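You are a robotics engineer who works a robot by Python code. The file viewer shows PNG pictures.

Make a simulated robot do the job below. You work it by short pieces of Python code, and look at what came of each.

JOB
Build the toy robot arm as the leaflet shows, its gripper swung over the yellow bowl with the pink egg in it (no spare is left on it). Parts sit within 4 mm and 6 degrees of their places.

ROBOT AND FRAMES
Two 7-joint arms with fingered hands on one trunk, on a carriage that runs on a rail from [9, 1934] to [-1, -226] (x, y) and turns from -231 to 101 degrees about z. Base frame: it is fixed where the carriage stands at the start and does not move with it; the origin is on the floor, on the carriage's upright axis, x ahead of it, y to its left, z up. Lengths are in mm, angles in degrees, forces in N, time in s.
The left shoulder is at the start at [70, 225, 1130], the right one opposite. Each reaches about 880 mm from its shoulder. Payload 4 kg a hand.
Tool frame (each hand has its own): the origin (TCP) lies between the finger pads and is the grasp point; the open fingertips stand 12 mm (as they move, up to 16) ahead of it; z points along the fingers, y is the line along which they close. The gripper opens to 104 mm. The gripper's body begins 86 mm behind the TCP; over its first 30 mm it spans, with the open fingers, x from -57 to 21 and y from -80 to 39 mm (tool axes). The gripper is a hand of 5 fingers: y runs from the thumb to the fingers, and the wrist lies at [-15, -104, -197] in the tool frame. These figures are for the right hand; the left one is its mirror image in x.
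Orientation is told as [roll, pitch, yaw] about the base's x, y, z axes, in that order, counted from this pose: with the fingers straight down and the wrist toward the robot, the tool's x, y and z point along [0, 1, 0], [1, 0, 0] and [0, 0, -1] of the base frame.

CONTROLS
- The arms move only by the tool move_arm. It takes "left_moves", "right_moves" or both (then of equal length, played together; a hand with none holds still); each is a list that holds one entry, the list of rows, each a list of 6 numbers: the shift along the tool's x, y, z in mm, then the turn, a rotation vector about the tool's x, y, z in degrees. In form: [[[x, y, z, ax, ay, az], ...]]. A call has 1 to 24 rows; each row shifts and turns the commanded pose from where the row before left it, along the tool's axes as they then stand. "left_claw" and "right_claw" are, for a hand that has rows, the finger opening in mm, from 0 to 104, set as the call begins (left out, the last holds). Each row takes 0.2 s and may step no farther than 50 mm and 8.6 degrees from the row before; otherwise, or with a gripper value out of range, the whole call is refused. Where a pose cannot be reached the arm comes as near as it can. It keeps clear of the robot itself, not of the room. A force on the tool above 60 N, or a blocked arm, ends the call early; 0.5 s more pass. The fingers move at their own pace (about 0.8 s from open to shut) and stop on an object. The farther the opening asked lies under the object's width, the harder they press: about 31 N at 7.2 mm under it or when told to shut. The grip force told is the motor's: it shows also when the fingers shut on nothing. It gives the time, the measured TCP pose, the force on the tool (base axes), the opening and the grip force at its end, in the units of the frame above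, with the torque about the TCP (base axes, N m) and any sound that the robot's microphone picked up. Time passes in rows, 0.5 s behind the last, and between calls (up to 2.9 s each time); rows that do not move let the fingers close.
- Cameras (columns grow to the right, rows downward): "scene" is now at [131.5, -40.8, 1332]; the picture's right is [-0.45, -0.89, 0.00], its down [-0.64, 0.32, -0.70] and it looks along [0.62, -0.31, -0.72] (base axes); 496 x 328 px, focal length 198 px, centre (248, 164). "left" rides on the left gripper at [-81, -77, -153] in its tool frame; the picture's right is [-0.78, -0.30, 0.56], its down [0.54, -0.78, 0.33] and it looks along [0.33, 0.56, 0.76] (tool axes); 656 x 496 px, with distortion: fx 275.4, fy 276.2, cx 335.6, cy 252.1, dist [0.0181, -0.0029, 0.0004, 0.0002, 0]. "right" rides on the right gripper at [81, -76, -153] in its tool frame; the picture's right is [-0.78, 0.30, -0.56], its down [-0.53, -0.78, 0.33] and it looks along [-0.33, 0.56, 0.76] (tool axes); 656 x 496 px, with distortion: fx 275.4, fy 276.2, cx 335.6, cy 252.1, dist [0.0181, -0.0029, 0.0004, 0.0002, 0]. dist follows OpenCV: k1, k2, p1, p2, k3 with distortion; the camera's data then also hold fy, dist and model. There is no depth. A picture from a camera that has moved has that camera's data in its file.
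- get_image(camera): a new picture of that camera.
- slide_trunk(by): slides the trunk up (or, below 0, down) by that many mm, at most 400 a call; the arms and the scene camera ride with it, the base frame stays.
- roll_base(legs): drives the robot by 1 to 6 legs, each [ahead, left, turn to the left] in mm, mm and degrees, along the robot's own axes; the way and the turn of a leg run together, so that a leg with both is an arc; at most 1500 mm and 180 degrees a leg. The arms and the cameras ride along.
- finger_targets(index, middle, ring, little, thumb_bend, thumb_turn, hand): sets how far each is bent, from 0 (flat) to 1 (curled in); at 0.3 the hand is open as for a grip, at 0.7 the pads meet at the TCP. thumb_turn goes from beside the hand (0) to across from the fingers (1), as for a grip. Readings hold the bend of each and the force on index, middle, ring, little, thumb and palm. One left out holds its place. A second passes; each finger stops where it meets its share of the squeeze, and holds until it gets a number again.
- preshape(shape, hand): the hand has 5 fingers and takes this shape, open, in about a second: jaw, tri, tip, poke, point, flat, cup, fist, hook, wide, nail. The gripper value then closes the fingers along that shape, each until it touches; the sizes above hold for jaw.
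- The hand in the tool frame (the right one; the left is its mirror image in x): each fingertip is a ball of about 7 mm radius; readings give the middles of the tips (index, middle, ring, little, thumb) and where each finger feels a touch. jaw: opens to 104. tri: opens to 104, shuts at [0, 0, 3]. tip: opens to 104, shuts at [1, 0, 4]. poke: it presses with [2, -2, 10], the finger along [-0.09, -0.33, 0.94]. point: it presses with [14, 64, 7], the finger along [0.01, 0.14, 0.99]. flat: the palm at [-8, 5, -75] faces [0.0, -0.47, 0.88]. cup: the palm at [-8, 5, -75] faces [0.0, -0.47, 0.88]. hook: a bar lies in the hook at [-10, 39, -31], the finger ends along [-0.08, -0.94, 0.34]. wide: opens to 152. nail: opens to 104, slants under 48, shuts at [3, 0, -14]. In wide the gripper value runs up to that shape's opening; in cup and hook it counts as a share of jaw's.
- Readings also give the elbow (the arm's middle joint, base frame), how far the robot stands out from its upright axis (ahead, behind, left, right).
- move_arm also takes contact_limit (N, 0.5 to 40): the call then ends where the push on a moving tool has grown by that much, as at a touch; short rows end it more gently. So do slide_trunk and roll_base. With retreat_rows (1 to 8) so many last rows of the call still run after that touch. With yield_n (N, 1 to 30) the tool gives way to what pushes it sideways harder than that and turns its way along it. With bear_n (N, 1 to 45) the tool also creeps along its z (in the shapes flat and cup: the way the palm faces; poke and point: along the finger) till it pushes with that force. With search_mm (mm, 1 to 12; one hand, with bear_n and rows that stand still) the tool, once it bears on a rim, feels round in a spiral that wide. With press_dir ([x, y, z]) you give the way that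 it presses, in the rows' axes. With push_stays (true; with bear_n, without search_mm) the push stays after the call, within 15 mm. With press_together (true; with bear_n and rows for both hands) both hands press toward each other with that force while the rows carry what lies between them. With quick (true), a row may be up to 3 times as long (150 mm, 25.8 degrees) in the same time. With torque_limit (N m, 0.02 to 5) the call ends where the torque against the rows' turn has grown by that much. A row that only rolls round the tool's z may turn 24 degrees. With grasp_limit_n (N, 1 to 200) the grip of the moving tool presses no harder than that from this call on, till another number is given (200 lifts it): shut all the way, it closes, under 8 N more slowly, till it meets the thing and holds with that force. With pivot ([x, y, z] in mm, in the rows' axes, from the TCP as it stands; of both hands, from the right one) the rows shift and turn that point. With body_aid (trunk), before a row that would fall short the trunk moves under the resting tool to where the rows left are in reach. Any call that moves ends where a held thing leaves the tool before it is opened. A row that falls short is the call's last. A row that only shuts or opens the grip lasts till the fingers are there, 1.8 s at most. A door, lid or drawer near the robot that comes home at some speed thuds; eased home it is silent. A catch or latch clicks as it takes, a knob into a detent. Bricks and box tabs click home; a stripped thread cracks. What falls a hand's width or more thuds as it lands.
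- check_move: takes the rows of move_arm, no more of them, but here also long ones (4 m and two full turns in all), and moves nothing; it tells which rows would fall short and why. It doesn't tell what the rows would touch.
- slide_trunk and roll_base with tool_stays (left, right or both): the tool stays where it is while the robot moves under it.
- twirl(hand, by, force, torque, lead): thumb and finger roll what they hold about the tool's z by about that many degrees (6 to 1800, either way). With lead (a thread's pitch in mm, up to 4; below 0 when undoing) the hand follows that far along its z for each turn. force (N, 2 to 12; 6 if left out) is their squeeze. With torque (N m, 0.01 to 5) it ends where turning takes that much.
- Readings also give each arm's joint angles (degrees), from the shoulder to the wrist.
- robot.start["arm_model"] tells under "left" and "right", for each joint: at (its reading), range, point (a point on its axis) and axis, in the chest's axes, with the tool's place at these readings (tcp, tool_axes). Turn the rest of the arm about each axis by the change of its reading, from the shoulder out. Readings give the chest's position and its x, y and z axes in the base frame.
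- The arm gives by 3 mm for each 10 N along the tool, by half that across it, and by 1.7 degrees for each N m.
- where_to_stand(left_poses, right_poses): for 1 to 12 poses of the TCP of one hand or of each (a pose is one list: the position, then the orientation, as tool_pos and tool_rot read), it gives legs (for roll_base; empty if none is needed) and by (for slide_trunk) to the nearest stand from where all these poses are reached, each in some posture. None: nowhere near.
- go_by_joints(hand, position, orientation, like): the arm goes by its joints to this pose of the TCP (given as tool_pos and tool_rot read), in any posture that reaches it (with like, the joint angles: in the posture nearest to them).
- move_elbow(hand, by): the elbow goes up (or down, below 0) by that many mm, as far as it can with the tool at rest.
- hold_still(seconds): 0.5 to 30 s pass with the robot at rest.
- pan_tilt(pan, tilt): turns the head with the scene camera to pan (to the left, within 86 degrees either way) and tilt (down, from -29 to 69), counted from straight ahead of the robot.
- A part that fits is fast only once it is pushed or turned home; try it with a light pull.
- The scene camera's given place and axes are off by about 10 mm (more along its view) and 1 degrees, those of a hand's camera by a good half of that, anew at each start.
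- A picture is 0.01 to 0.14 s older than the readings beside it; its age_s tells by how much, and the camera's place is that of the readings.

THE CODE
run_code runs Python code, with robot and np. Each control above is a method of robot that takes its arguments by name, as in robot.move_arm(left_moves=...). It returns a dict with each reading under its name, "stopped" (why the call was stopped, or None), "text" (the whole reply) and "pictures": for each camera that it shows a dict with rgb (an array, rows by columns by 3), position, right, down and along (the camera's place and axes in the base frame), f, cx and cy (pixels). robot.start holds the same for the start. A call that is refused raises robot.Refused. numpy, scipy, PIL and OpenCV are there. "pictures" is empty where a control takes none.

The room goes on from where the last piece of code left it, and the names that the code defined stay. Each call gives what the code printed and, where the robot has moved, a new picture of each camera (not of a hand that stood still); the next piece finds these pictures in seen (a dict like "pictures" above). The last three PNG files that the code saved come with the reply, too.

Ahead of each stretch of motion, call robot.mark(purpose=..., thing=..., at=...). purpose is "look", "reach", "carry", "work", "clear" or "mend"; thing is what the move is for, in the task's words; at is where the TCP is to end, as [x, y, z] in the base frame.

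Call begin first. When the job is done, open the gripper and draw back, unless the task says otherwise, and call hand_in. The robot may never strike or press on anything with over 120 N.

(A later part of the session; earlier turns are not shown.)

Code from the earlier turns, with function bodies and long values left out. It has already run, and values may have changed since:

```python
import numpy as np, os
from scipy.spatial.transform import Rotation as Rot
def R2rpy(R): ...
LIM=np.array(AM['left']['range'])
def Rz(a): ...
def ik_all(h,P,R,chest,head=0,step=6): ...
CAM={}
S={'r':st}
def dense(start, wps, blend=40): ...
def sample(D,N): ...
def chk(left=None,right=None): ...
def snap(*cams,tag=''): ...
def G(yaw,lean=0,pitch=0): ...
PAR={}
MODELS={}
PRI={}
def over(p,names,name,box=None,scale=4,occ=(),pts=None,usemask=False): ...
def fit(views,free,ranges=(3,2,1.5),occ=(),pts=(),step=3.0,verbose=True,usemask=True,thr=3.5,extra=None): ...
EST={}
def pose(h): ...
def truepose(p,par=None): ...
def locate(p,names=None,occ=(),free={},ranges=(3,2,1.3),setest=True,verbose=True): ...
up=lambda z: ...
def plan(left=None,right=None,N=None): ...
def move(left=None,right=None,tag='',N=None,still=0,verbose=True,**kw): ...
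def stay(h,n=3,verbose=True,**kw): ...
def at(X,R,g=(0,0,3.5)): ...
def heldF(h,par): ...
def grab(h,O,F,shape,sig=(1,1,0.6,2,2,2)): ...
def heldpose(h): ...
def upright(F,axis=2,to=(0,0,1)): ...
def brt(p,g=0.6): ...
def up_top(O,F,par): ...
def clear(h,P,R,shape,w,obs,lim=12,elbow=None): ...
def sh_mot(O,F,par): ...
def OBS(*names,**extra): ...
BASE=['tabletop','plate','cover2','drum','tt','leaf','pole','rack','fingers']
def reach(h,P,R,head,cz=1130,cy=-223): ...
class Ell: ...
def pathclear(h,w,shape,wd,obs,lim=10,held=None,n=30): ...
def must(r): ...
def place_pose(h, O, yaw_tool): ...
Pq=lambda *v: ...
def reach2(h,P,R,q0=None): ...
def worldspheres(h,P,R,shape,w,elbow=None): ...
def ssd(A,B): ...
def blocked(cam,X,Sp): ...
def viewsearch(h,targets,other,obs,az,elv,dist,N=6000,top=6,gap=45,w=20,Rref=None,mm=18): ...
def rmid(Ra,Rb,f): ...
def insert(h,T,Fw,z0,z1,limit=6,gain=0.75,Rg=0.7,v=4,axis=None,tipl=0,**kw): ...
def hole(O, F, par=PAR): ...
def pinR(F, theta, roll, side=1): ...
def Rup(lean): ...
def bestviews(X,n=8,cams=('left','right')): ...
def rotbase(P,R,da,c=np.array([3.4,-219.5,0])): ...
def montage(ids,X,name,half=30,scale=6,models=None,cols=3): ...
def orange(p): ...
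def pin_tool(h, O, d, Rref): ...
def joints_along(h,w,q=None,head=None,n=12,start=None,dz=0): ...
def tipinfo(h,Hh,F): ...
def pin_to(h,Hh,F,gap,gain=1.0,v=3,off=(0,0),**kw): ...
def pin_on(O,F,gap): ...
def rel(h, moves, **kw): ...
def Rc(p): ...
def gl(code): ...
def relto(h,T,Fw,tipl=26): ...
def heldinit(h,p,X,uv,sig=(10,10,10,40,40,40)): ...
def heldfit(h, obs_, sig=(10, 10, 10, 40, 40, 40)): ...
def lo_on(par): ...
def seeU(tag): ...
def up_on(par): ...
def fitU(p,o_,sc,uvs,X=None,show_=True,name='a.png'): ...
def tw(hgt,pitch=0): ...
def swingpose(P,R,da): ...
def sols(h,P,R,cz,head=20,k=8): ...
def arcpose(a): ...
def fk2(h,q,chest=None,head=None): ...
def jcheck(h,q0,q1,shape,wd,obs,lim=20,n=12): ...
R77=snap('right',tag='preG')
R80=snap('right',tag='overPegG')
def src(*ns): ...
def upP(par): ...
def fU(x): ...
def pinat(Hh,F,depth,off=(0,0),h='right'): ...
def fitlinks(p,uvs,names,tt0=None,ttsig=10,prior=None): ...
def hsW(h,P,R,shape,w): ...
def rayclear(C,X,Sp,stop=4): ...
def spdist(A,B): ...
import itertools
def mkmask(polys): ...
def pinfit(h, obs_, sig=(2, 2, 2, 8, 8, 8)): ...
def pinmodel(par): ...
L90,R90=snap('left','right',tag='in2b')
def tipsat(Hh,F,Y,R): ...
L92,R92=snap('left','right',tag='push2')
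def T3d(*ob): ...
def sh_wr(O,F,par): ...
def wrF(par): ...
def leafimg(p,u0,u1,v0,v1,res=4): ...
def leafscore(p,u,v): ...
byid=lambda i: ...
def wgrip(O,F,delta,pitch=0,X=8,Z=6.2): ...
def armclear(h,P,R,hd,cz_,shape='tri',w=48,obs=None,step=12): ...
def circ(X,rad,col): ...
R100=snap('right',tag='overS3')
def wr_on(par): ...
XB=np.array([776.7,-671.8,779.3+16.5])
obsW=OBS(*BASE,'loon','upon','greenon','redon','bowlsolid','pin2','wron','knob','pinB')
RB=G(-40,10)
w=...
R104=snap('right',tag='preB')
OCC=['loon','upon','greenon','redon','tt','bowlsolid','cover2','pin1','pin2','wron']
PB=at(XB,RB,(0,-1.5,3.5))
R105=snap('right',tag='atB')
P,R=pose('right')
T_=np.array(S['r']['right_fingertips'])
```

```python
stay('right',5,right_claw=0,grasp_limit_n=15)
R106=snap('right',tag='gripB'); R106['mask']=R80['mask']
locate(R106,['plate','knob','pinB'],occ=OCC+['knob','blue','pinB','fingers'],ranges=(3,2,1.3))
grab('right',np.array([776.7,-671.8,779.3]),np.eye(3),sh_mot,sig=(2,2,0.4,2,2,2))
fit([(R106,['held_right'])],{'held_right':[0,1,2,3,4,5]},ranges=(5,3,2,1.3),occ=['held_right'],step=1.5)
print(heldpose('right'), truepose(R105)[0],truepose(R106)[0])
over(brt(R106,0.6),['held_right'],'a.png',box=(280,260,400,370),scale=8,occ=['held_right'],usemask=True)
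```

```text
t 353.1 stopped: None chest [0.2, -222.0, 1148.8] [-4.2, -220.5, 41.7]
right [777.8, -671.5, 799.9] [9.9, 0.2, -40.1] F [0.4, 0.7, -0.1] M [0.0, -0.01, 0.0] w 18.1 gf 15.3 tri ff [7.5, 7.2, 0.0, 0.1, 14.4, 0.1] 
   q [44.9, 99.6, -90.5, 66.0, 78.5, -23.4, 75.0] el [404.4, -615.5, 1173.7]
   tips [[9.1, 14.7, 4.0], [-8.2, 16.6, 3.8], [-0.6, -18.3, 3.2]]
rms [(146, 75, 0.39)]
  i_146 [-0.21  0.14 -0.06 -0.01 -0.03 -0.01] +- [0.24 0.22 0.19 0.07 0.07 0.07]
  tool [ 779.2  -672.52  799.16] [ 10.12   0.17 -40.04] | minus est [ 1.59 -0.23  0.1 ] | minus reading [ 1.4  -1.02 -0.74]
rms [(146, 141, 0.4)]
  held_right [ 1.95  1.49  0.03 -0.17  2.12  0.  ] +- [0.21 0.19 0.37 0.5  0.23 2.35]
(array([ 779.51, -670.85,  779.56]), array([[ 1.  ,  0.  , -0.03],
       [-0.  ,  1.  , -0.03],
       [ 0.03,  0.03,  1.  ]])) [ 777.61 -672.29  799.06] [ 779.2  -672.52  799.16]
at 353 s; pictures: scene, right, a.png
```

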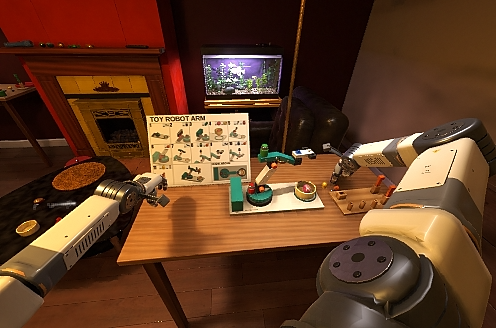

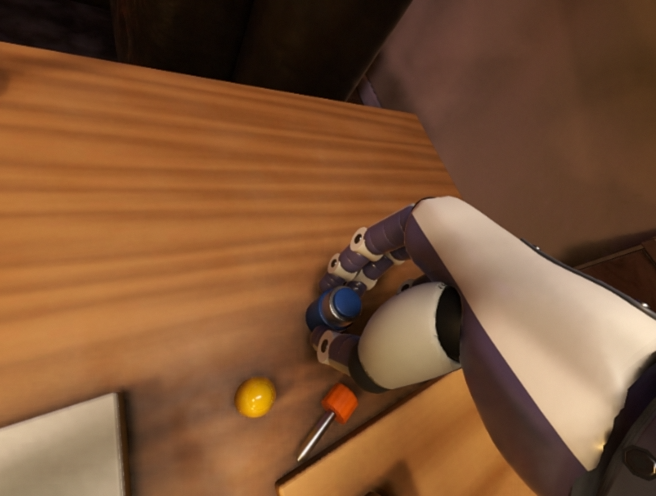

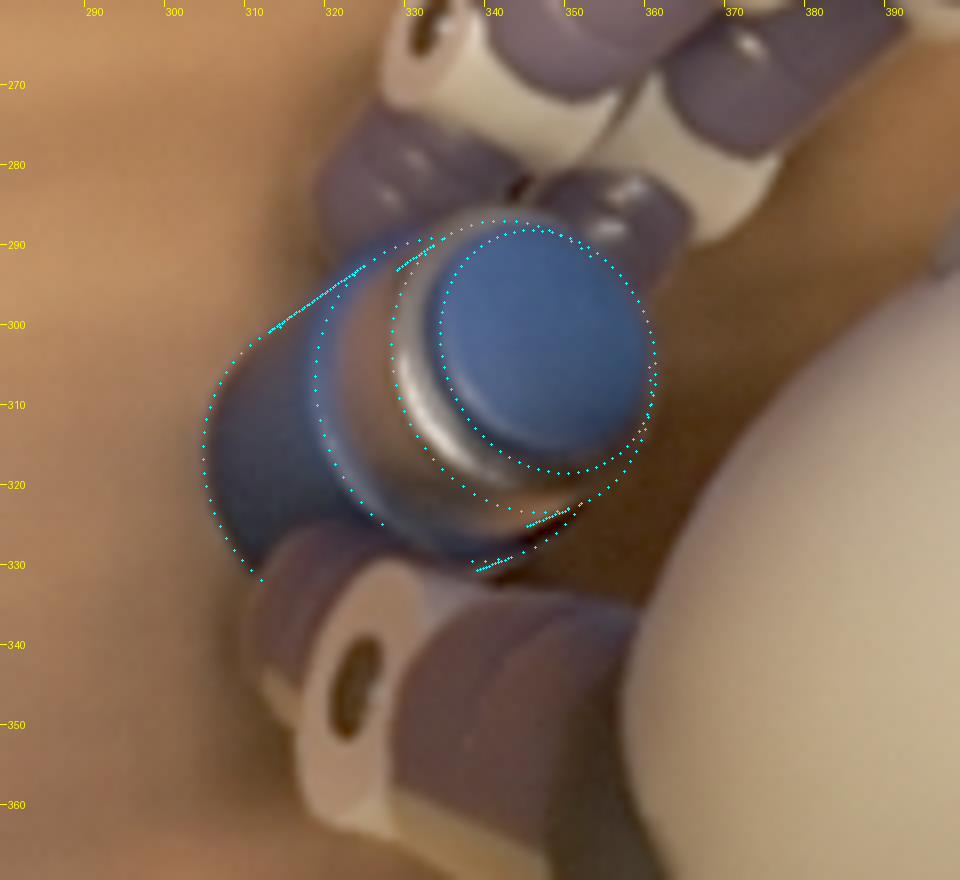

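```python
PAR['i_%d'%R106['id']]=PAR['i_%d'%R105['id']].copy(); EST['right']=truepose(R106)
grab('right',np.array([776.7,-671.8,779.3]),np.eye(3),sh_mot,sig=(2,2,0.3,0.5,0.5,2))
PAR['held_right'][:2]=[0.7,1.2]
fit([(R106,['held_right'])],{'held_right':[0,1,2,3,4]},ranges=(2.5,2,1.3),occ=['held_right'],step=1.5)
print(heldpose('right')[0],heldF('right',PAR)[0])
over(brt(R106,0.6),['held_right'],'a.png',box=(280,260,400,370),scale=8,occ=['held_right'],usemask=True)
PAR['wr'][4]=2.9
Ow,Fw_=wr_on(PAR); PAD=Ow+Fw_@np.array([PAR['wr'][4],0,13.7]); print(PAD)
def motpose(O,Z,yaw):
    P,R=place_pose('right',O,yaw); D=upright(np.eye(3),2,Z) ; return O+D@(P-O),D@R
for yw in (-40,-25,-10):
    Pq,Rq=motpose(PAD,Fw_[:,2],yw); L,o=armclear('right',Pq,Rq,41.7,1150,obs=obsW,step=20)
    print(yw,np.round(R2rpy(Rq)),clear('right',Pq,Rq,'tri',36,obsW,30),round(L),[(x[0],x[2],x[3]) for x in o[::2]])
```

```text
rms [(146, 192, 0.45)]
  held_right [1.39 1.16 0.1  1.47 0.73 0.  ] +- [0.15 0.17 0.3  0.25 0.21]
[ 778.29 -671.06  779.48] [-2.16 -0.66 19.7 ]
[ 730.45 -461.78  977.13]
-40 [  9.   1. -40.] [(9.2, 'middle', 'wron'), (10.1, 'thumb', 'wron'), (14.0, 'index', 'wron'), (24.9, 'thumb', 'upon'), (27.6, 'middle', 'upon'), (28.8, 'index', 'upon')] 432 [(80, 986, 17), (80, 1054, 30), (80, 1222, 25), (80, 1367, 31), (80, 1420, 10)]
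-25 [  9.   1. -25.] [(9.3, 'middle', 'wron'), (11.2, 'thumb', 'wron'), (15.4, 'index', 'wron'), (25.7, 'thumb', 'upon'), (26.6, 'middle', 'upon'), (29.6, 'index', 'upon')] 435 [(80, 981, 11), (80, 1047, 21), (80, 1128, 31), (80, 1295, 31), (80, 1404, 24)]
-10 [ 10.   0. -10.] [(10.6, 'middle', 'wron'), (12.6, 'thumb', 'wron'), (16.1, 'index', 'wron'), (26.1, 'middle', 'upon'), (26.7, 'thumb', 'upon')] 447 [(79, 947, 10), (79, 1040, 12), (79, 1118, 23), (79, 1282, 36), (79, 1394, 25)]
at 353 s; pictures: a.png
```

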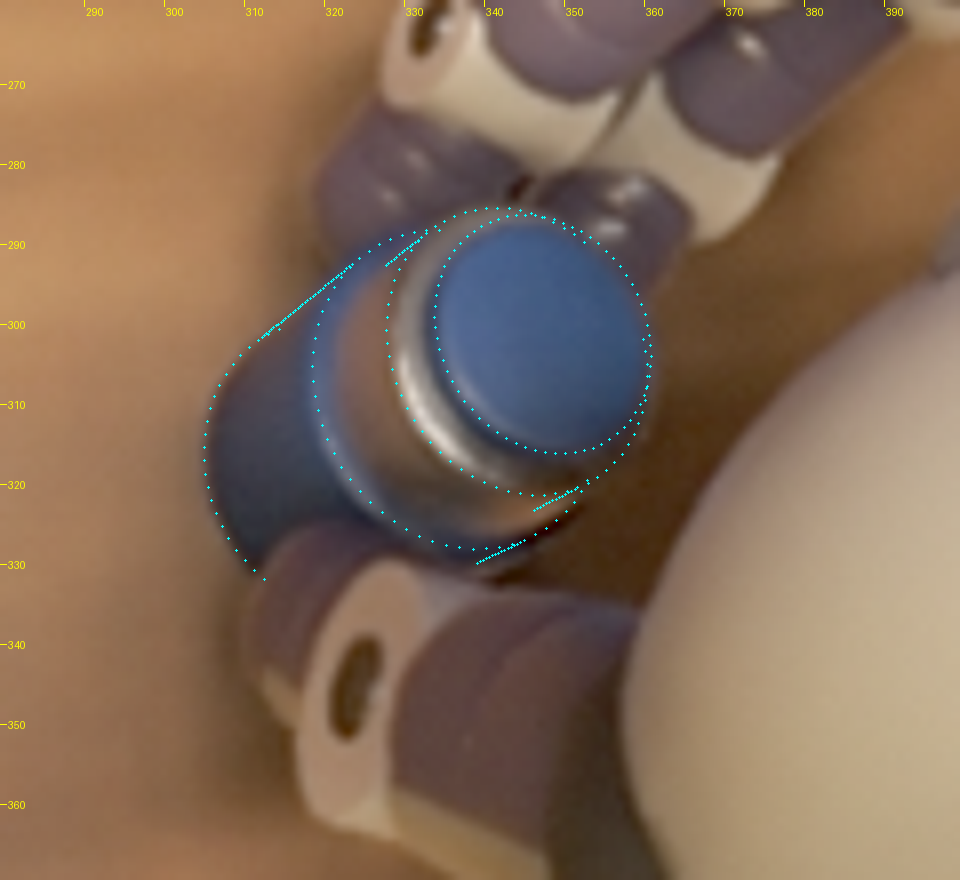

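```python
PAR['held_right'][3:5]*=0.6
Pq,Rq=motpose(PAD+Fw_[:,2]*17,Fw_[:,2],-25); P,R=pose('right')
w=[(P+up(40),R,14,20),(np.array([765,-640,975.]),R,42,60),(np.array([742,-530,1045.]),rmid(R,Rq,0.7),40,40),(Pq+up(14),Rq,25,12),(Pq,Rq,8)]
pathclear('right',w,'tri',20,obsW,35,held=True)
q_=joints_along('right',w,n=8); print(len(plan(None,w)['right']))
```

```text
path: [(3.9, ('held', 'tabletop'), 0), (11.3, ('middle', 'tabletop'), 0), (11.8, ('held', 'wron'), 29), (13.2, ('thumb', 'tabletop'), 0), (14.4, ('index', 'tabletop'), 0), (20.6, ('thumb', 'wron'), 29), (20.9, ('thumb', 'pinB'), 0), (21.2, ('middle', 'wron'), 29), (23.2, ('index', 'wron'), 29), (28.0, ('thumb', 'knob'), 0), (29.5, ('held', 'pinB'), 1), (33.0, ('held', 'upon'), 29)]
[ 778. -673.  815.] [ 45. 102. -89.  67.  80. -25.  73.] [ 400. -618. 1184.] 571
[ 777. -670.  849.] [ 49. 105. -87.  71.  79. -30.  70.] [ 385. -627. 1195.] 562
[ 770. -651.  927.] [ 48. 112. -75.  79.  80. -40.  69.] [ 357. -636. 1228.] 536
[ 759. -610.  992.] [ 46. 117. -65.  87.  81. -49.  68.] [ 338. -638. 1253.] 508
[ 745. -546. 1033.] [ 45. 119. -56.  94.  81. -56.  67.] [ 332. -637. 1262.] 478
[ 736. -493. 1036.] [ 44. 118. -51. 100.  79. -58.  71.] [ 339. -634. 1261.] 454
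[ 731. -463. 1022.] [ 45. 115. -51. 104.  76. -60.  74.] [ 349. -633. 1251.] 440
[ 731. -463. 1014.] [ 45. 115. -52. 104.  75. -59.  75.] [ 350. -633. 1248.] 439
15
at 353 s; pictures: none, as the robot has not moved
```

```python
robot.mark(purpose='carry',thing='blue motor',at=[float(x) for x in Pq-up(17)])
must(move(right=w,still=1))
R107=snap('right',tag='overB'); R107['mask']=R80['mask']
locate(R107,['leaf','plate','cover2','drum'],occ=OCC+['held_right'],ranges=(6,4,3,2,1.3))
over(R107,['plate','leaf','cover2','held_right','upon','wron','greenon','rack'],'a.png',box=(0,0,656,496),scale=2,occ=OCC+['held_right'],usemask=True)
over(brt(R107,0.6),['held_right','upon','wron'],'b.png',box=(240,240,400,400),scale=6,occ=['held_right','upon','wron'],usemask=True)
relto('right',PAD,Fw_,0)
```

```text
(off target by [-2.34  1.03 -4.31] 0.4 )
t 356.5 stopped: None chest [-0.5, -222.7, 1151.6] [-4.2, -220.6, 41.7]
right [728.9, -462.4, 1009.6] [9.9, 1.0, -25.3] F [-0.5, -0.2, 0.2] M [0.02, 0.02, -0.03] w 17.8 gf 15.0 tri ff [7.5, 7.4, 0.0, 0.0, 14.0, 0.1] 
   q [48.4, 113.1, -54.7, 104.3, 72.2, -60.2, 75.7] el [349.9, -638.7, 1237.4]
rms [(147, 241, 0.35)]
  i_147 [ 0.02  0.38 -0.37 -0.11  0.17  0.02] +- [0.28 0.33 0.19 0.04 0.04 0.03]
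  tool [ 730.05 -463.01 1009.9 ] [  9.76   0.89 -25.26] | minus est [ 1.15 -0.61  0.3 ] | minus reading [ 1.15 -0.61  0.3 ]
root [-0.53 -0.91 12.95] tip [-0.53 -0.91 12.95] rot [ 0.07 -0.27 93.2 ]
at 356 s; pictures: scene, right, a.png, b.png
```

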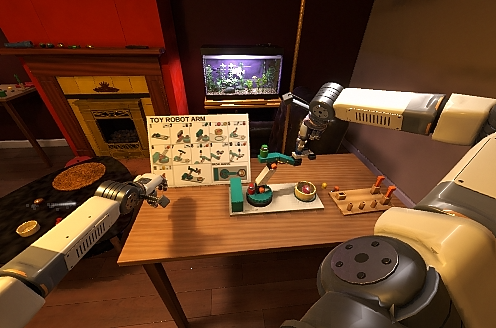

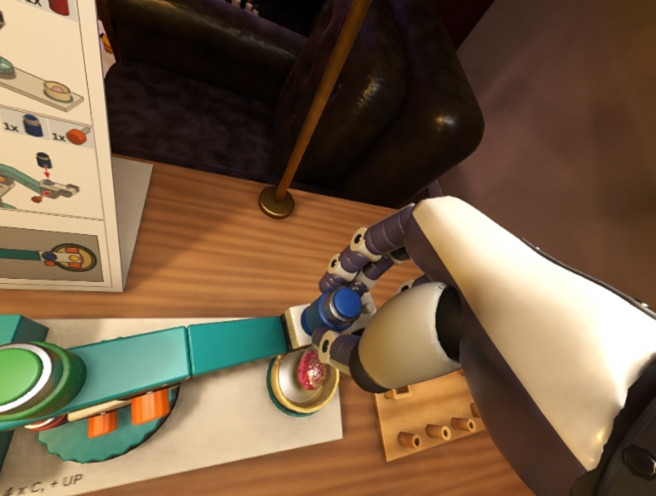

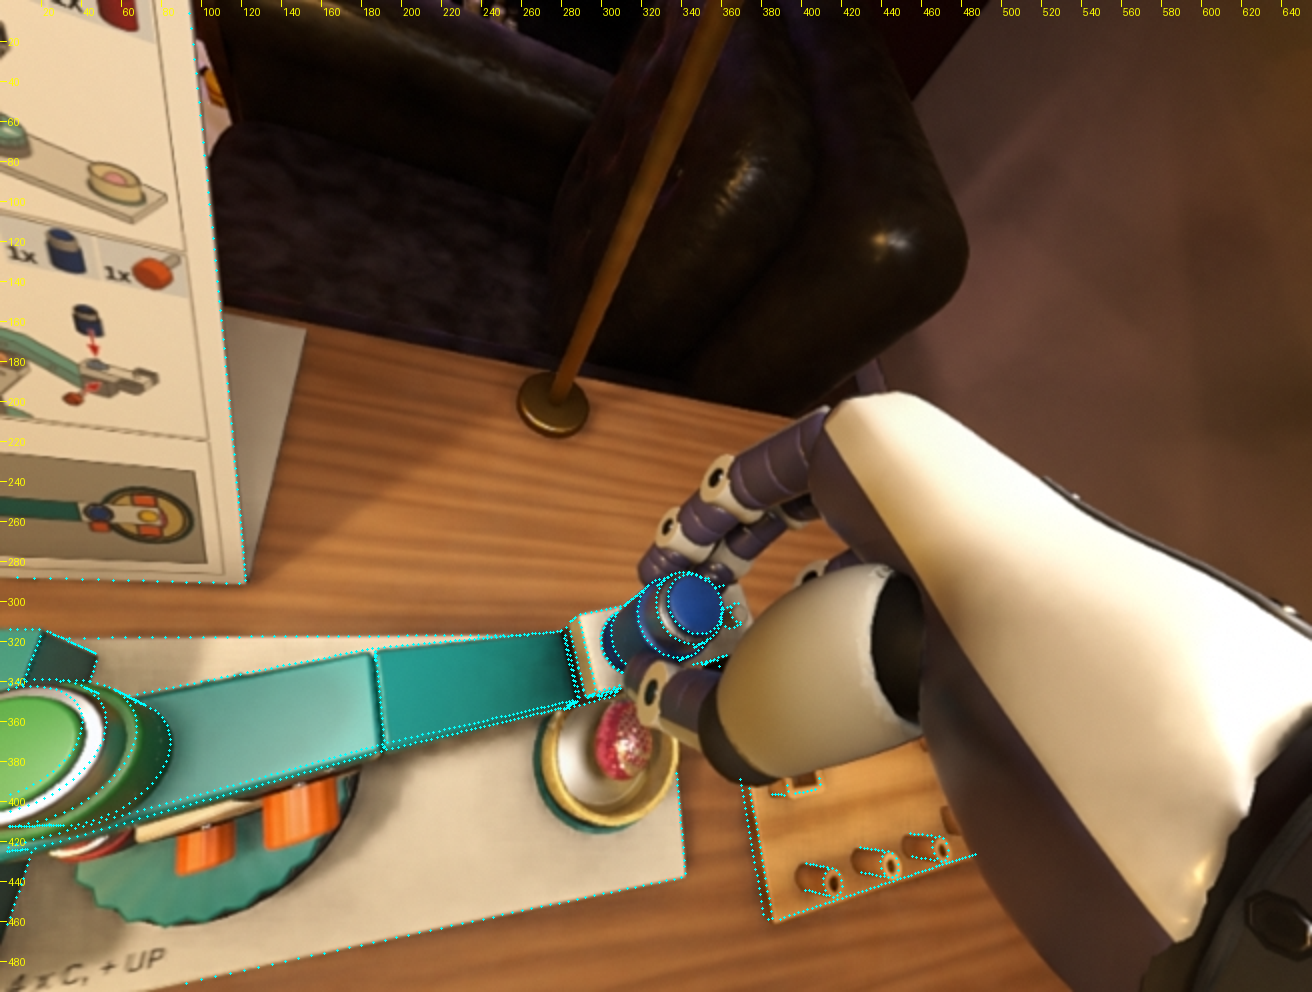

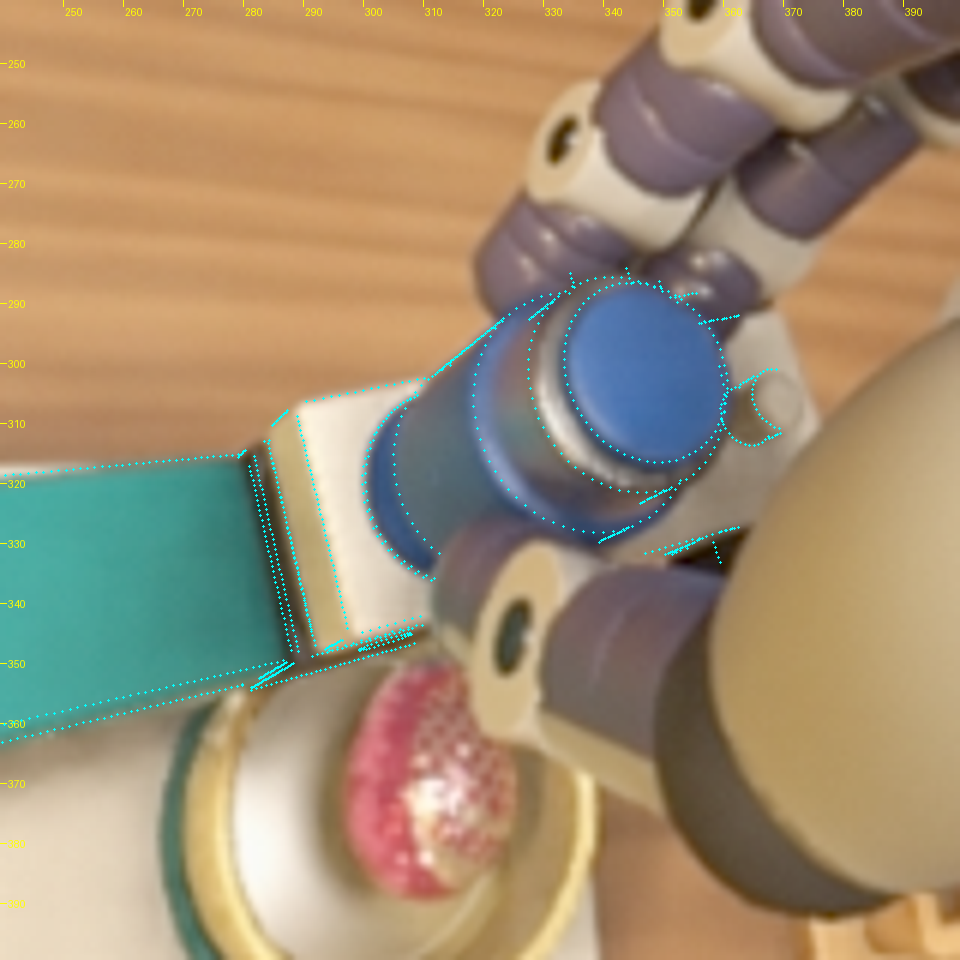

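```python
O,F=heldpose('right'); Fm=upright(F,2,Fw_[:,2])@F if False else None
Dd=Rot.align_vectors([Fw_[:,2]],[F[:,2]])[0].as_matrix(); Fm=Dd@F
r=insert('right',PAD,Fm,11,0.5,limit=3,gain=0.8,Rg=0.7,v=1.8)
R108=snap('right',tag='onB'); R108['mask']=R80['mask']
locate(R108,['leaf','plate','cover2','drum'],occ=OCC+['held_right'],ranges=(6,4,3,2,1.3))
over(brt(R108,0.6),['held_right','upon','wron'],'b.png',box=(240,260,400,380),scale=7,occ=['held_right','upon','wron'],usemask=True)
relto('right',PAD,Fw_,0)
```

```text
>> ['heard: snap', "stopped in row 8 (right hand): the force on the tool changed by as much as was asked; the commanded pose now lies on the row's line, as far along as the tool got"]
  (off target by [-0.56 -0.9  -0.12] 0.2 )
t 358.9 stopped: stopped in row 8 (right hand): the force on the tool changed by as much as was asked; the commanded pose now lies on the row's line, as far along as the tool got chest [-0.7, -222.2, 1151.6] [-4.2, -220.5, 41.7]
right [730.0, -464.0, 997.3] [9.9, 1.0, -25.3] F [-1.2, 1.8, 0.5] M [0.07, 0.01, 0.02] w 17.7 gf 15.2 tri ff [7.8, 6.5, 0.0, 0.0, 14.9, 0.0] 
   q [48.2, 113.0, -56.5, 104.3, 71.4, -58.4, 76.5] el [349.4, -637.4, 1237.5]
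now [-0.89 -0.58  0.38] [ 0.04 -0.22 -0.03]
rms [(148, 223, 0.37)]
  i_148 [-0.48  0.58  0.49 -0.1   0.09  0.01] +- [0.27 0.33 0.19 0.04 0.04 0.03]
  tool [ 730.52 -464.06  998.31] [  9.8    0.94 -25.24] | minus est [ 0.52 -0.06  1.01] | minus reading [ 0.52 -0.06  1.01]
root [ 0.81 -0.4   1.4 ] tip [ 0.81 -0.4   1.4 ] rot [ 0.1  -0.2  93.23]
at 359 s; pictures: scene, right, b.png
```

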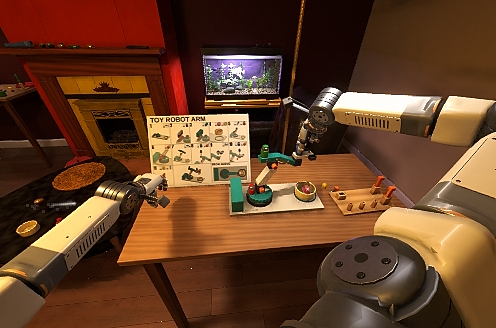

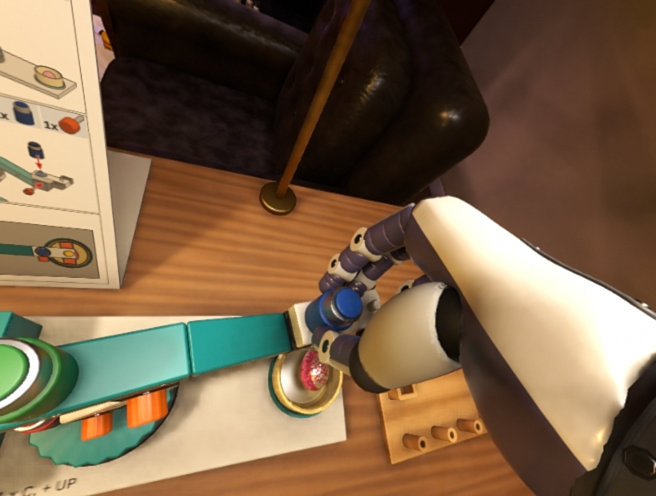

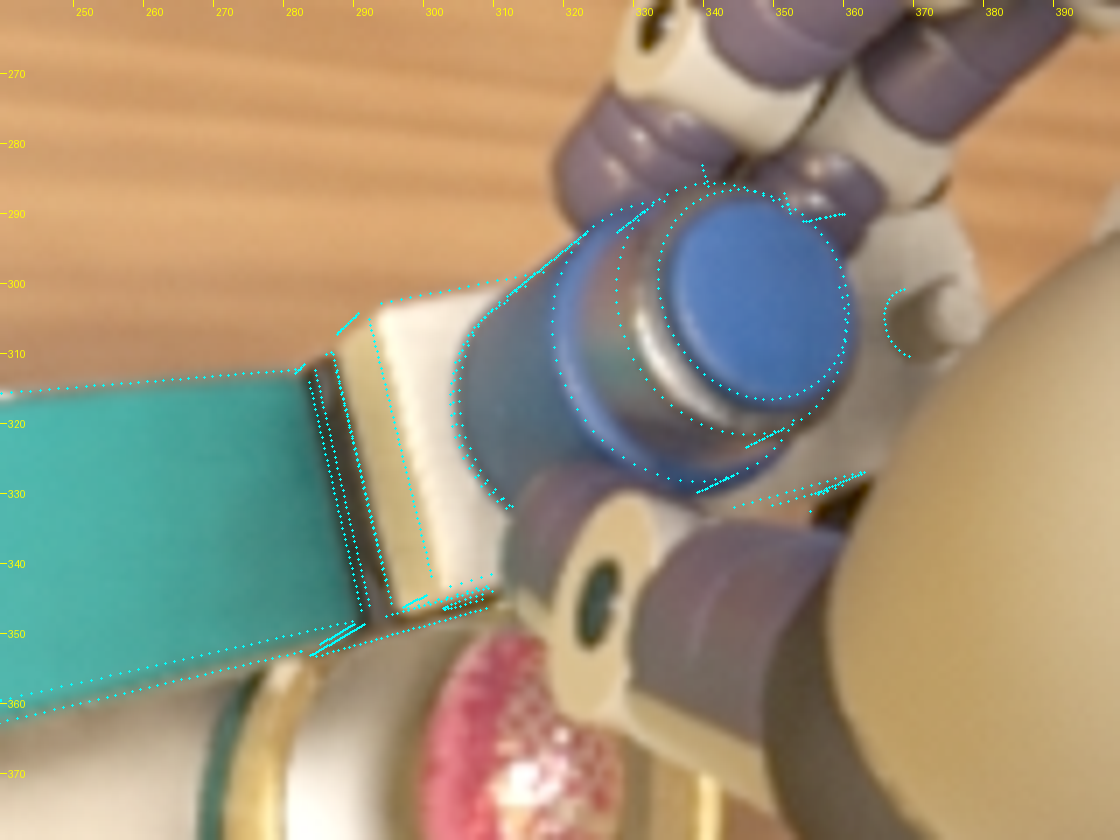

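```python
robot.mark(purpose='clear',thing='blue motor',at=[float(x) for x in pose('right')[0]+up(45)])
stay('right',3,right_claw=42)
MODELS['blueon']=lambda par: sh_mot(wr_on(par)[0]+wr_on(par)[1]@np.array([2.9,0,13.7]),wr_on(par)[1],par)
OCC=['loon','upon','greenon','redon','tt','bowlsolid','cover2','pin1','pin2','wron','blueon']
R109=snap('right',tag='relB'); R109['mask']=R77['mask']|R80['mask']
locate(R109,['leaf','plate','cover2','drum'],occ=OCC,ranges=(4,3,2,1.3))
over(brt(R109,0.6),['blueon','upon','wron'],'b.png',box=(240,260,400,380),scale=6,occ=OCC,usemask=True)
for o in MODELS['rack'](PAR): print(type(o).__name__,np.round(o.O,1),np.round(o.P,1).tolist() if len(o.P)<6 else o.r,o.w0,o.w1,np.round(np.degrees(np.arctan2(o.F[1,0],o.F[0,0])),1))
montage([R104['id'],R105['id'],R106['id'],R90['id'],R100['id'],R92['id']],np.array([712,-650,788.]),'a.png',half=55,scale=4,cols=3,models=['pinB','rack'])
```

```text
t 360.5 stopped: None chest [-0.6, -222.6, 1151.6] [-4.2, -220.5, 41.7]
right [731.0, -464.5, 997.8] [9.9, 1.0, -25.3] F [-0.4, -0.3, 1.2] M [0.02, -0.02, -0.01] w 41.2 gf 0.0 tri ff [0.1, 0.1, 0.0, 0.1, 0.0, 0.0] 
   q [48.2, 113.0, -56.5, 104.2, 71.3, -58.4, 76.5] el [352.2, -636.4, 1240.3]
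   tips [[8.7, 28.0, 4.4], [-7.7, 29.6, 3.9], [0.0, -29.0, 3.6]]
rms [(149, 218, 0.37)]
  i_149 [-0.41 -0.05 -1.13 -0.03  0.11  0.02] +- [0.27 0.33 0.19 0.04 0.04 0.03]
  tool [ 730.86 -465.14  997.74] [  9.8    0.91 -25.25] | minus est [ 0.34 -1.08 -0.56] | minus reading [-0.14 -0.64 -0.06]
Prism [ 587.5 -621.4  779.3] [[0.0, -220.0], [118.0, -220.0], [118.0, 0.0], [0.0, 0.0]] 0 10.5 2.6
Cyl [ 607.9 -649.8  779.3] 7.5 10 43.2 0.0
Cyl [ 610.2 -699.8  779.3] 7.5 10 43.2 0.0
Cyl [ 612.6 -749.7  779.3] 7.5 10 43.2 0.0
Prism [ 669.7 -646.7  779.3] [[-10.0, -14.0], [10.0, -14.0], [10.0, 14.0], [-10.0, 14.0]] 10 35.2 2.6
at 361 s; pictures: scene, right, b.png, a.png
```

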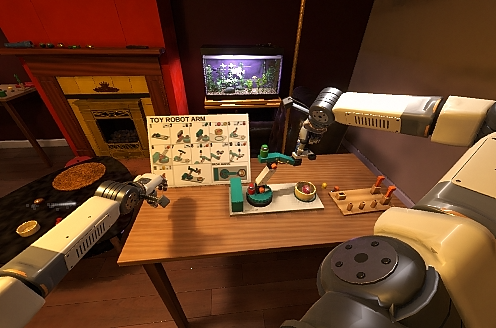

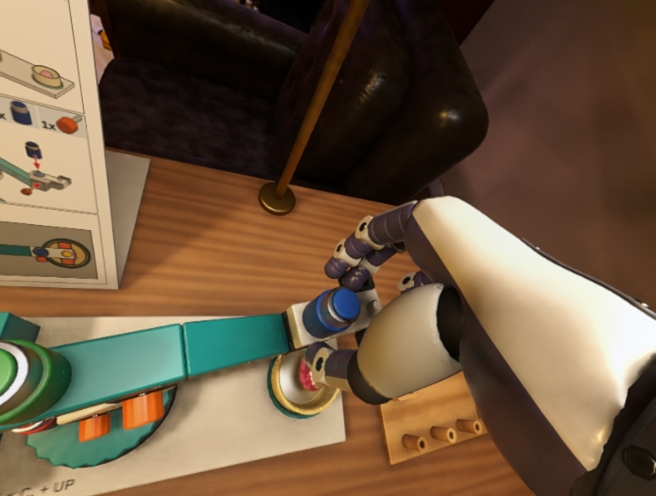

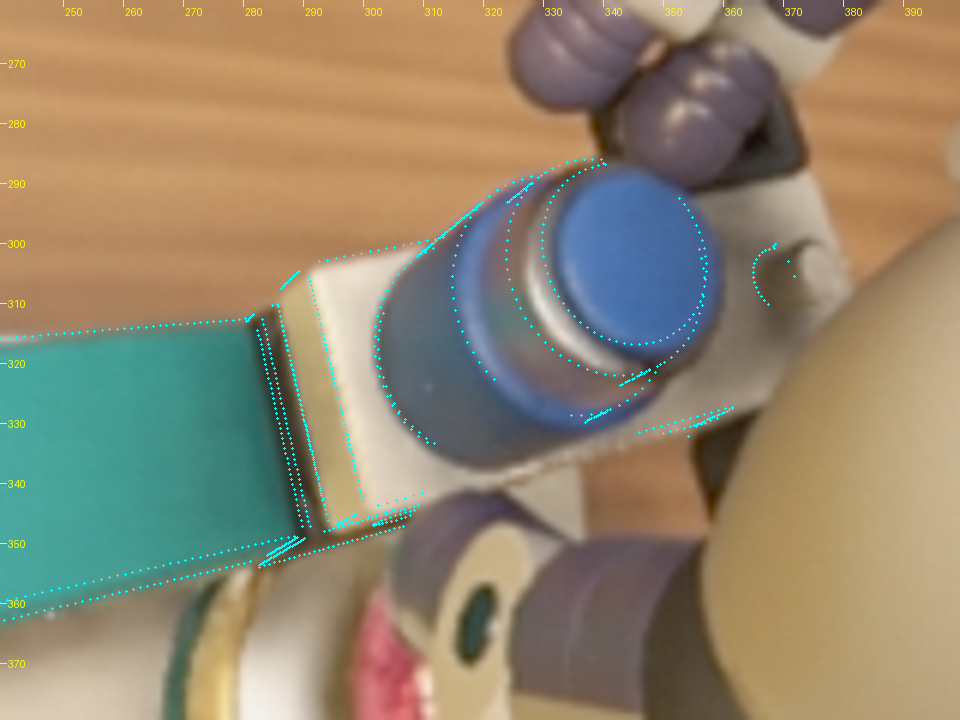

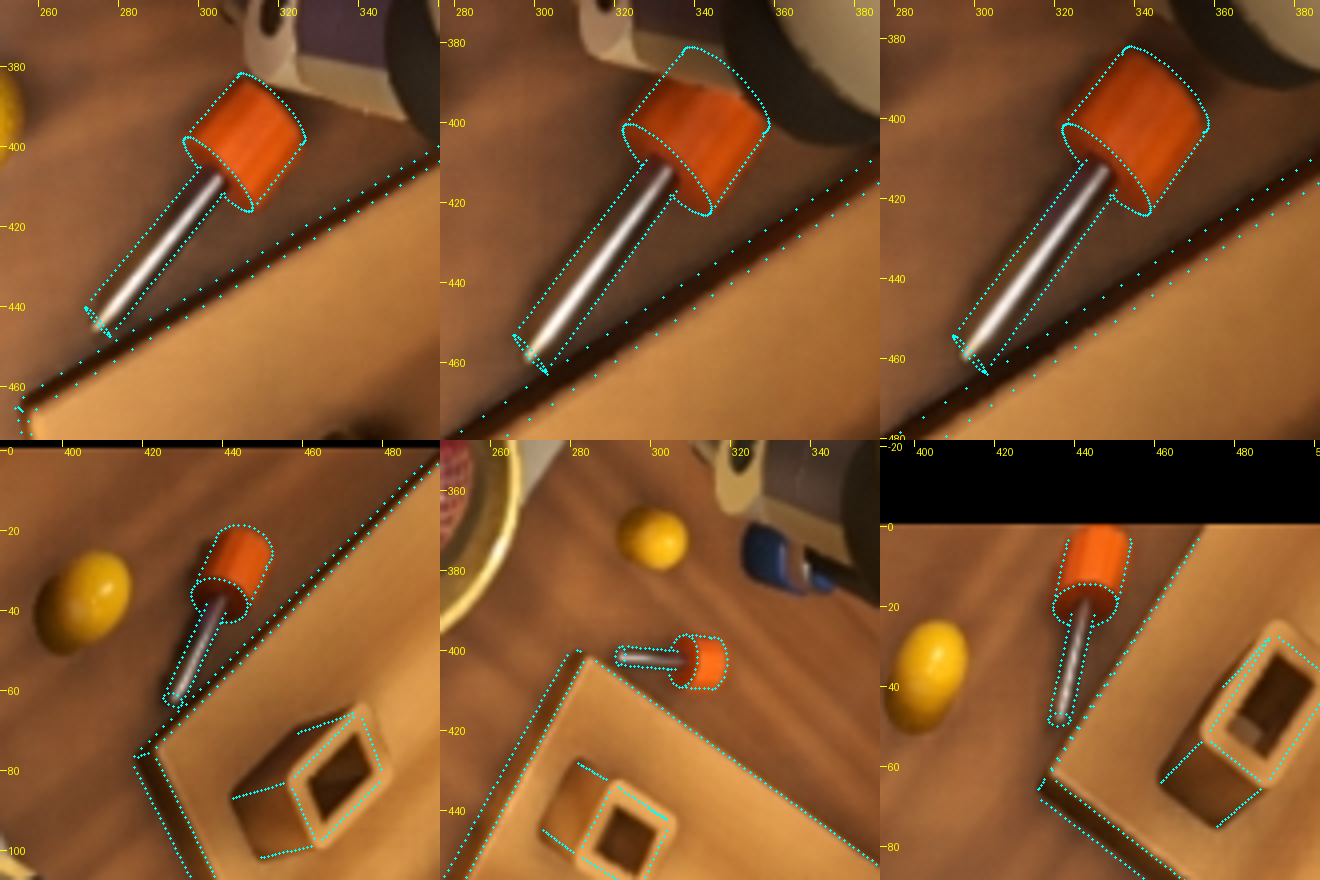

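```python
fit([(R109,['upon','wron','blueon'])],{'upT':[0,1,2,3],'wrT':[0,1,2,3]},ranges=(4,3,2,1.3),occ=OCC,step=2)
Ou,Fu=up_on(PAR); T3=up_top(Ou,Fu,PAR); F3=Fu.copy(); H3=hole(T3,F3); print(H3,np.degrees(Rot.from_matrix(Fu).as_euler('ZYX')))
obsP=OBS(*BASE,'loon','upon','greenon','redon','bowlsolid','pin2','wron','blueon')
gt=np.array([0.5,0,3.5])
for th in (75,68):
  for ro in (-40,-25,-10,0,10,25,60,90):
    R=pinR(F3,th,ro,1); out=[]
    for Y in (-10,-16): out.append(clear('right',tipsat(H3,F3,Y,R),R,'tip',14,obsP,8)[:3])
    P=tipsat(H3,F3,-12,R); qs,el,L=ik_all('right',P,R,np.array([0,-222,1150.]),41.7,step=12); m=np.minimum(qs-LIM[:,0],LIM[:,1]-qs).min(1); k=(qs[:,5]<0); i=np.argmax(np.where(k,m,-1))
    print(th,ro,out,round(L),round(m[i]),np.round(qs[i]),np.round(el[i]))
```

```text
rms [(149, 584, 0.44)]
  upT [-1.17  0.87  1.1  -0.15] +- [0.2  0.07 0.07 0.03]
  wrT [-0.23  0.07 -1.03 -0.25] +- [0.36 0.2  0.14 0.21]
[ 715.52 -461.16  948.36] [-78.75   1.77  -0.24]
75 -40 [[(2.4, 'index', 'upon'), (2.4, 'thumb', 'upon'), (4.1, 'index', 'wron')], []] 419 29 [ 22.   6.  35. 108. -75. -81.  57.] [ 340. -284.  845.]
75 -25 [[(2.4, 'index', 'upon'), (2.4, 'thumb', 'upon'), (4.1, 'index', 'wron')], []] 411 26 [ 33.   3.  44. 110. -68. -83.  47.] [ 372. -238.  874.]
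75 -10 [[(2.4, 'index', 'upon'), (2.5, 'thumb', 'upon'), (5.0, 'index', 'wron')], [(6.7, 'index', 'wron')]] 412 27 [ 44.   4.  53. 110. -64. -88.  38.] [ 410. -210.  916.]
75 0 [[(-0.9, 'index', 'wron'), (2.4, 'index', 'upon'), (2.5, 'thumb', 'upon')], [(-0.5, 'index', 'wron')]] 419 30 [ 18. 108. -35. 108.  67. -85. 141.] [ 408. -597. 1247.]
75 10 [[(-6.6, 'index', 'wron'), (2.4, 'index', 'upon'), (2.4, 'thumb', 'upon')], [(-5.4, 'index', 'wron')]] 431 35 [ 24. 112. -42. 106.  76. -76. 137.] [ 391. -605. 1259.]
75 25 [[(-12.1, 'index', 'wron'), (2.4, 'index', 'upon'), (2.4, 'thumb', 'upon')], [(-6.3, 'index', 'wron')]] 454 37 [ 47. 110. -58. 100.  87. -72. 125.] [ 368. -631. 1228.]
75 60 [[(0.5, 'index', 'wron'), (2.4, 'index', 'upon'), (2.7, 'thumb', 'wron')], [(2.4, 'index', 'wron')]] 523 37 [ 81. 110. -88.  82. 118. -71.  99.] [ 349. -650. 1166.]
75 90 [[(-5.4, 'thumb', 'wron'), (2.4, 'index', 'upon'), (4.2, 'thumb', 'upon')], [(-1.0, 'thumb', 'wron')]] 583 28 [ -37.  116.  -54.   63. -132.  -87.   38.] [ 477. -517. 1250.]
68 -40 [[(2.3, 'index', 'upon'), (2.5, 'thumb', 'upon'), (4.2, 'index', 'wron')], []] 400 29 [ 13.  13.  30. 113. -65. -86.  64.] [ 328. -344.  833.]
68 -25 [[(2.3, 'index', 'upon'), (2.5, 'thumb', 'upon'), (5.0, 'index', 'wron')], []] 390 27 [ 23.   9.  39. 115. -58. -88.  55.] [ 355. -294.  850.]
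68 -10 [[(2.3, 'index', 'upon'), (2.5, 'thumb', 'upon'), (5.9, 'index', 'wron')], [(7.2, 'index', 'wron')]] 391 25 [ 42.   2.  54. 114. -58. -85.  40.] [ 395. -209.  904.]
68 0 [[(-1.2, 'index', 'wron'), (2.3, 'index', 'upon'), (2.6, 'thumb', 'upon')], [(1.1, 'index', 'wron')]] 398 25 [ 52.   2.  62. 113. -58. -87.  34.] [ 426. -186.  947.]
68 10 [[(-6.7, 'index', 'wron'), (2.3, 'index', 'upon'), (2.5, 'thumb', 'upon')], [(-2.0, 'index', 'wron')]] 409 32 [ 55. 107. -64. 111.  64. -81. 140.] [ 374. -632. 1205.]
68 25 [[(-8.6, 'index', 'wron'), (2.3, 'index', 'upon'), (2.5, 'thumb', 'upon')], [(-3.0, 'index', 'wron')]] 431 37 [ 78. 110. -81. 106.  74. -77. 131.] [ 350. -649. 1172.]
68 60 [[(2.3, 'index', 'upon'), (2.8, 'thumb', 'wron'), (3.2, 'index', 'wron')], [(7.3, 'index', 'wron')]] 501 36 [ 129.   36.  111.   89. -107.  -71.   22.] [ 501. -365. 1311.]
68 90 [[(-2.1, 'thumb', 'wron'), (2.3, 'index', 'upon'), (4.3, 'thumb', 'upon')], [(3.1, 'thumb', 'wron')]] 560 29 [ -30.  118.  -60.   71. -129.  -80.   39.] [ 467. -522. 1269.]
at 361 s; pictures: none, as the robot has not moved
```

```python
R3=pinR(F3,75,-14,1); P3h=tipsat(H3,F3,-41.5,R3)
SR=hsW('right',P3h,R3,'tip',14); ch_=np.array(S['r']['chest position']); HD=41.7
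res=[]
for yaw,lean,pit in itertools.product((-70,-50,-30,-10,10),(0,15,30,45,60,75),(-40,-20,0,20)):
    R=G(yaw,lean,pit)
    for C in itertools.product((480,510,540,570),(-280,-250,-220,-190),(960,990,1020,1050)):
        C=np.array(C,float); P=C-R@CAM['left'][0]
        v=CAM['left'][1].T@(R.T@(H3-C)); 
        if v[2]<0: continue
        u=335+275*v[0]/v[2]; w_=252+276*v[1]/v[2]
        if not(80<u<590 and 60<w_<430): continue
        W=P+R@np.array([15,-104,-197.]); sh=ch_+Rz(HD)@np.array([70,225,0.])
        if np.linalg.norm(W-sh)>650: continue
        SL=hsW('left',P,R,'tri',50); dr=spdist(SL,SR)
        if dr<40: continue
        rc=min(rayclear(C,H3-F3[:,1]*k,np.r_[SR,SL]) for k in (0,6,14))
        if rc<2: continue
        d=(H3-C); L=np.linalg.norm(d)
        res.append((L,yaw,lean,pit,C,P,round(u),round(w_),round(dr),round(rc),round(np.degrees(np.arcsin(d@F3[:,1]/L))),round(np.degrees(np.arccos(abs(d@R3[:,2])/L)))))
res.sort(key=lambda r:r[0]); print(len(res)); n=0
for r in res:
    if clear('left',r[5],G(*r[1:4]),'tri',50,obsP,25): continue
    m,L,q,e=reach('left',r[5],G(*r[1:4]),HD,1150)
    if m<3: continue
    print(round(r[0]),r[1:4],r[4],np.round(r[5]),r[6:],round(m),round(L),np.round(q)); n+=1
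    if n>20: break
```

```text
124
366 (-30, 0, -40) [ 480. -190. 1020.] [ 657. -198.  951.] (507, 120, 110, 7, 29, 61) 3 598 [ 75. -20. -92.  57.  38. -10.  39.]
366 (-30, 15, -40) [ 480. -190. 1020.] [ 664. -185.  975.] (505, 81, 98, 7, 29, 61) 3 591 [ 77. -20. -91.  60.  27. -15.  37.]
373 (-30, 0, -40) [ 480. -190. 1050.] [ 657. -198.  981.] (520, 144, 99, 6, 29, 57) 4 593 [ 78. -19. -91.  59.  43. -13.  37.]
373 (-30, 15, -40) [ 480. -190. 1050.] [ 664. -185. 1005.] (527, 101, 89, 6, 29, 57) 4 587 [ 81. -19. -90.  62.  33. -17.  33.]
at 361 s; pictures: none, as the robot has not moved
```

```python
obsP=OBS(*BASE,'loon','upon','greenon','redon','bowlsolid','pin2','wron','blueon','knob')
C0=np.array([726.5,-661.2,787.7]); RP=G(24.8,14,2); dP=Rz(114.8)[:,0]; uP=Rz(24.8)[:,0]
def pk(u,z,back=2.5): return C0-dP*back+uP*u+up(z)-RP@gt
o2=dict(obsP,pin=MODELS['pinB'](PAR))
for nm,u,z,wd in (('A',6.5,9,32),('A2',9,6.5,32),('B',22,6.5,32),('C',13,0.8,26)):
    print(nm,clear('right',pk(u,z),RP,'tip',wd,o2,14))
print(armclear('right',pk(13,0.8),RP,41.7,1150,shape='tip',obs=obsP))
P,R=pose('right')
w0=[(P+up(48),R,16)]
pathclear('right',w0,'tri',42,obsP,15); print(clear('right',P+up(48),R,'tip',104,obsP,25))
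w=[(np.array([735,-580,1030.]),rmid(R,RP,0.45),42,60),(pk(6,110),RP,42,40),(pk(6,42),RP,22)]
D=dense((P+up(48),R),w); Ps,Rs=sample(D,16); print([clear('right',p_,r_,'tip',70,obsP,30)[:1] for p_,r_ in zip(Ps,Rs)])
q_=joints_along('right',w0+w+[(pk(13,0.8),RP,10)],n=10)
```

```text
A [(1.1, 'thumb', 'rack'), (4.0, 'thumb', 'pin'), (9.2, 'index', 'tabletop'), (10.8, 'thumb', 'tabletop')]
A2 [(0.4, 'thumb', 'rack'), (0.6, 'thumb', 'pin'), (6.7, 'index', 'tabletop'), (8.3, 'thumb', 'tabletop')]
B [(-8.3, 'thumb', 'pin'), (6.7, 'index', 'tabletop'), (8.3, 'thumb', 'tabletop'), (10.9, 'thumb', 'rack')]
C [(-8.1, 'thumb', 'pin'), (1.1, 'index', 'tabletop'), (2.5, 'thumb', 'tabletop'), (3.7, 'thumb', 'rack')]
(np.float64(652.6132519528044), [(43, -548, 1012, 29), (43, -557, 1013, 31), (43, -540, 1013, 28), (43, -533, 1016, 27), (43, -565, 1017, 33), (43, -526, 1021, 26), (43, -574, 1023, 36), (43, -521, 1028, 26), (43, -581, 1030, 38), (43, -517, 1037, 27), (43, -587, 1039, 41), (43, -516, 1046, 28), (43, -592, 1049, 44), (43, -515, 1057, 23), (43, -596, 1059, 43), (43, -517, 1068, 16), (43, -597, 1070, 31), (43, -597, 1080, 18)])
path: [(7.4, ('thumb', 'blueon'), 0), (10.4, ('index', 'blueon'), 1), (11.6, ('middle', 'blueon'), 3), (12.1, ('middle', 'wron'), 0), (14.5, ('thumb', 'wron'), 0)]
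[]
[[], [], [], [], [], [], [], [], [], [], [], [], [], [], [(26.4, 'thumb', 'rack')], [(21.6, 'thumb', 'rack')]]
[ 731. -465. 1016.] [ 50. 114. -55. 104.  73. -61.  75.] [ 350. -638. 1239.] 438
[ 731. -480. 1040.] [ 53. 115. -54. 102.  77. -62.  67.] [ 340. -643. 1238.] 449
[ 734. -542. 1034.] [ 64. 117. -66.  91.  92. -55.  35.] [ 317. -657. 1220.] 491
[ 735. -598.  999.] [ 74. 115. -78.  77. 109. -55.   0.] [ 320. -661. 1190.] 543
[ 734. -639.  937.] [ 85. 109. -93.  58. 125. -60. -32.] [ 349. -651. 1159.] 596
[ 734. -661.  883.] [  93.  102. -112.   41.  142.  -64.  -54.] [ 386. -630. 1141.] 632
[ 734. -662.  842.] [  96.   98. -131.   36.  158.  -61.  -62.] [ 404. -617. 1135.] 639
[ 736. -661.  820.] [ 142.  105. -146.   33.  125.  -67.  -56.] [ 397. -614. 1081.] 645
[ 739. -660.  801.] [ 161.  109. -146.   28.  107.  -71.  -57.] [ 405. -598. 1052.] 650
[ 740. -659.  792.] [ 168.  110. -146.   25.  100.  -72.  -59.] [ 412. -589. 1043.] 653
at 361 s; pictures: none, as the robot has not moved
```

```python
def best(h,P,R,hd,cz_=1150,step=10):
    qs,el,L=ik_all(h,P,R,np.array([0,-222,cz_],float),hd,step=step)
    if not len(qs): return round(L),None
    m=np.minimum(qs-LIM[:,0],LIM[:,1]-qs); m[:,3]=np.minimum(m[:,3]+25,LIM[3,1]-qs[:,3]); m=m.min(1)
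    k=(qs[:,5]<0)&(qs[:,4]>0)&(el[:,1]<-450)
    return round(L),[(int(m[i]),int(el[i][2]),np.round(qs[i]).astype(int).tolist()) for i in np.argsort(el[:,2]) if k[i]][::3]
for hd in (20,28,41.7):
    print('--',hd)
    print('pick',best('right',pk(13,0.8),RP,hd))
    for ro in (-14,-5):
        Rr=pinR(F3,76,ro,1); print('ins',ro,best('right',tipsat(H3,F3,-40,Rr),Rr,hd))
chk(right=w0+w+[(pk(13,0.8),RP,30)])
```

```text
-- 20
pick (660, [(37, 1043, [57, 48, 27, 14, 36, -76, -61]), (37, 1044, [56, 50, 8, 14, 56, -74, -59]), (37, 1046, [60, 45, 54, 14, 7, -78, -64]), (37, 1053, [57, 55, -33, 14, 95, -70, -58]), (37, 1063, [62, 57, -67, 14, 125, -66, -59]), (7, 1073, [69, 57, -102, 14, 157, -64, -62])])
ins -14 (451, [(2, 1150, [91, 60, -97, 101, 46, -112, 137]), (1, 1231, [-64, 127, 49, 101, 61, -100, 147]), (8, 1299, [-51, 139, 25, 101, 74, -85, 153])])
ins -5 (452, [(3, 1123, [80, 63, -80, 101, 47, -111, 132]), (8, 1246, [-58, 125, 43, 101, 68, -91, 145]), (9, 1314, [-46, 137, 21, 101, 80, -76, 149])])
-- 28
pick (652, [(31, 1011, [41, 52, 47, 26, 33, -83, -60]), (34, 1012, [37, 56, 31, 26, 52, -80, -57]), (29, 1020, [50, 49, 69, 26, 4, -85, -67]), (43, 1033, [33, 64, -5, 26, 90, -72, -54]), (44, 1059, [39, 70, -40, 26, 120, -65, -55]), (12, 1086, [57, 73, -86, 26, 152, -60, -61])])
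ins -14 (423, [(4, 1167, [102, 72, -110, 107, 49, -111, 140]), (18, 1250, [-48, 118, 29, 107, 63, -97, 150]), (6, 1345, [-38, 141, 2, 107, 79, -74, 158])])
ins -5 (426, [(5, 1138, [82, 77, -84, 107, 50, -109, 135]), (18, 1225, [-48, 110, 35, 107, 63, -95, 144]), (14, 1333, [-33, 133, 3, 107, 80, -72, 152])])
-- 41.7
pick (653, [(29, 1012, [12, 62, 72, 25, 41, -85, -63]), (27, 1014, [21, 61, 84, 25, 21, -87, -67]), (35, 1020, [0, 65, 54, 25, 69, -80, -59]), (39, 1033, [-8, 68, 42, 25, 89, -75, -58]), (44, 1049, [-15, 71, 29, 25, 108, -71, -59]), (24, 1075, [-23, 77, 7, 25, 139, -65, -63])])
ins -14 (387, [(3, 1154, [79, 96, -87, 115, 45, -111, 137]), (19, 1284, [-2, 115, -24, 115, 63, -90, 153]), (9, 1372, [-20, 137, -27, 115, 76, -66, 162])])
ins -5 (391, [(0, 1122, [-65, 79, 66, 114, 47, -110, 131]), (18, 1214, [36, 104, -48, 114, 59, -96, 141]), (20, 1332, [-2, 124, -31, 114, 74, -73, 152])])
check (16 rows): every row is in reach
right fingertips at the last pose, as now bent (base frame): [[760.0, -637.0, 790.0], [768.0, -651.0, 785.0], [751.0, -694.0, 841.0], [755.0, -705.0, 844.0], [713.0, -669.0, 790.0]]
at 361 s; pictures: scene
```

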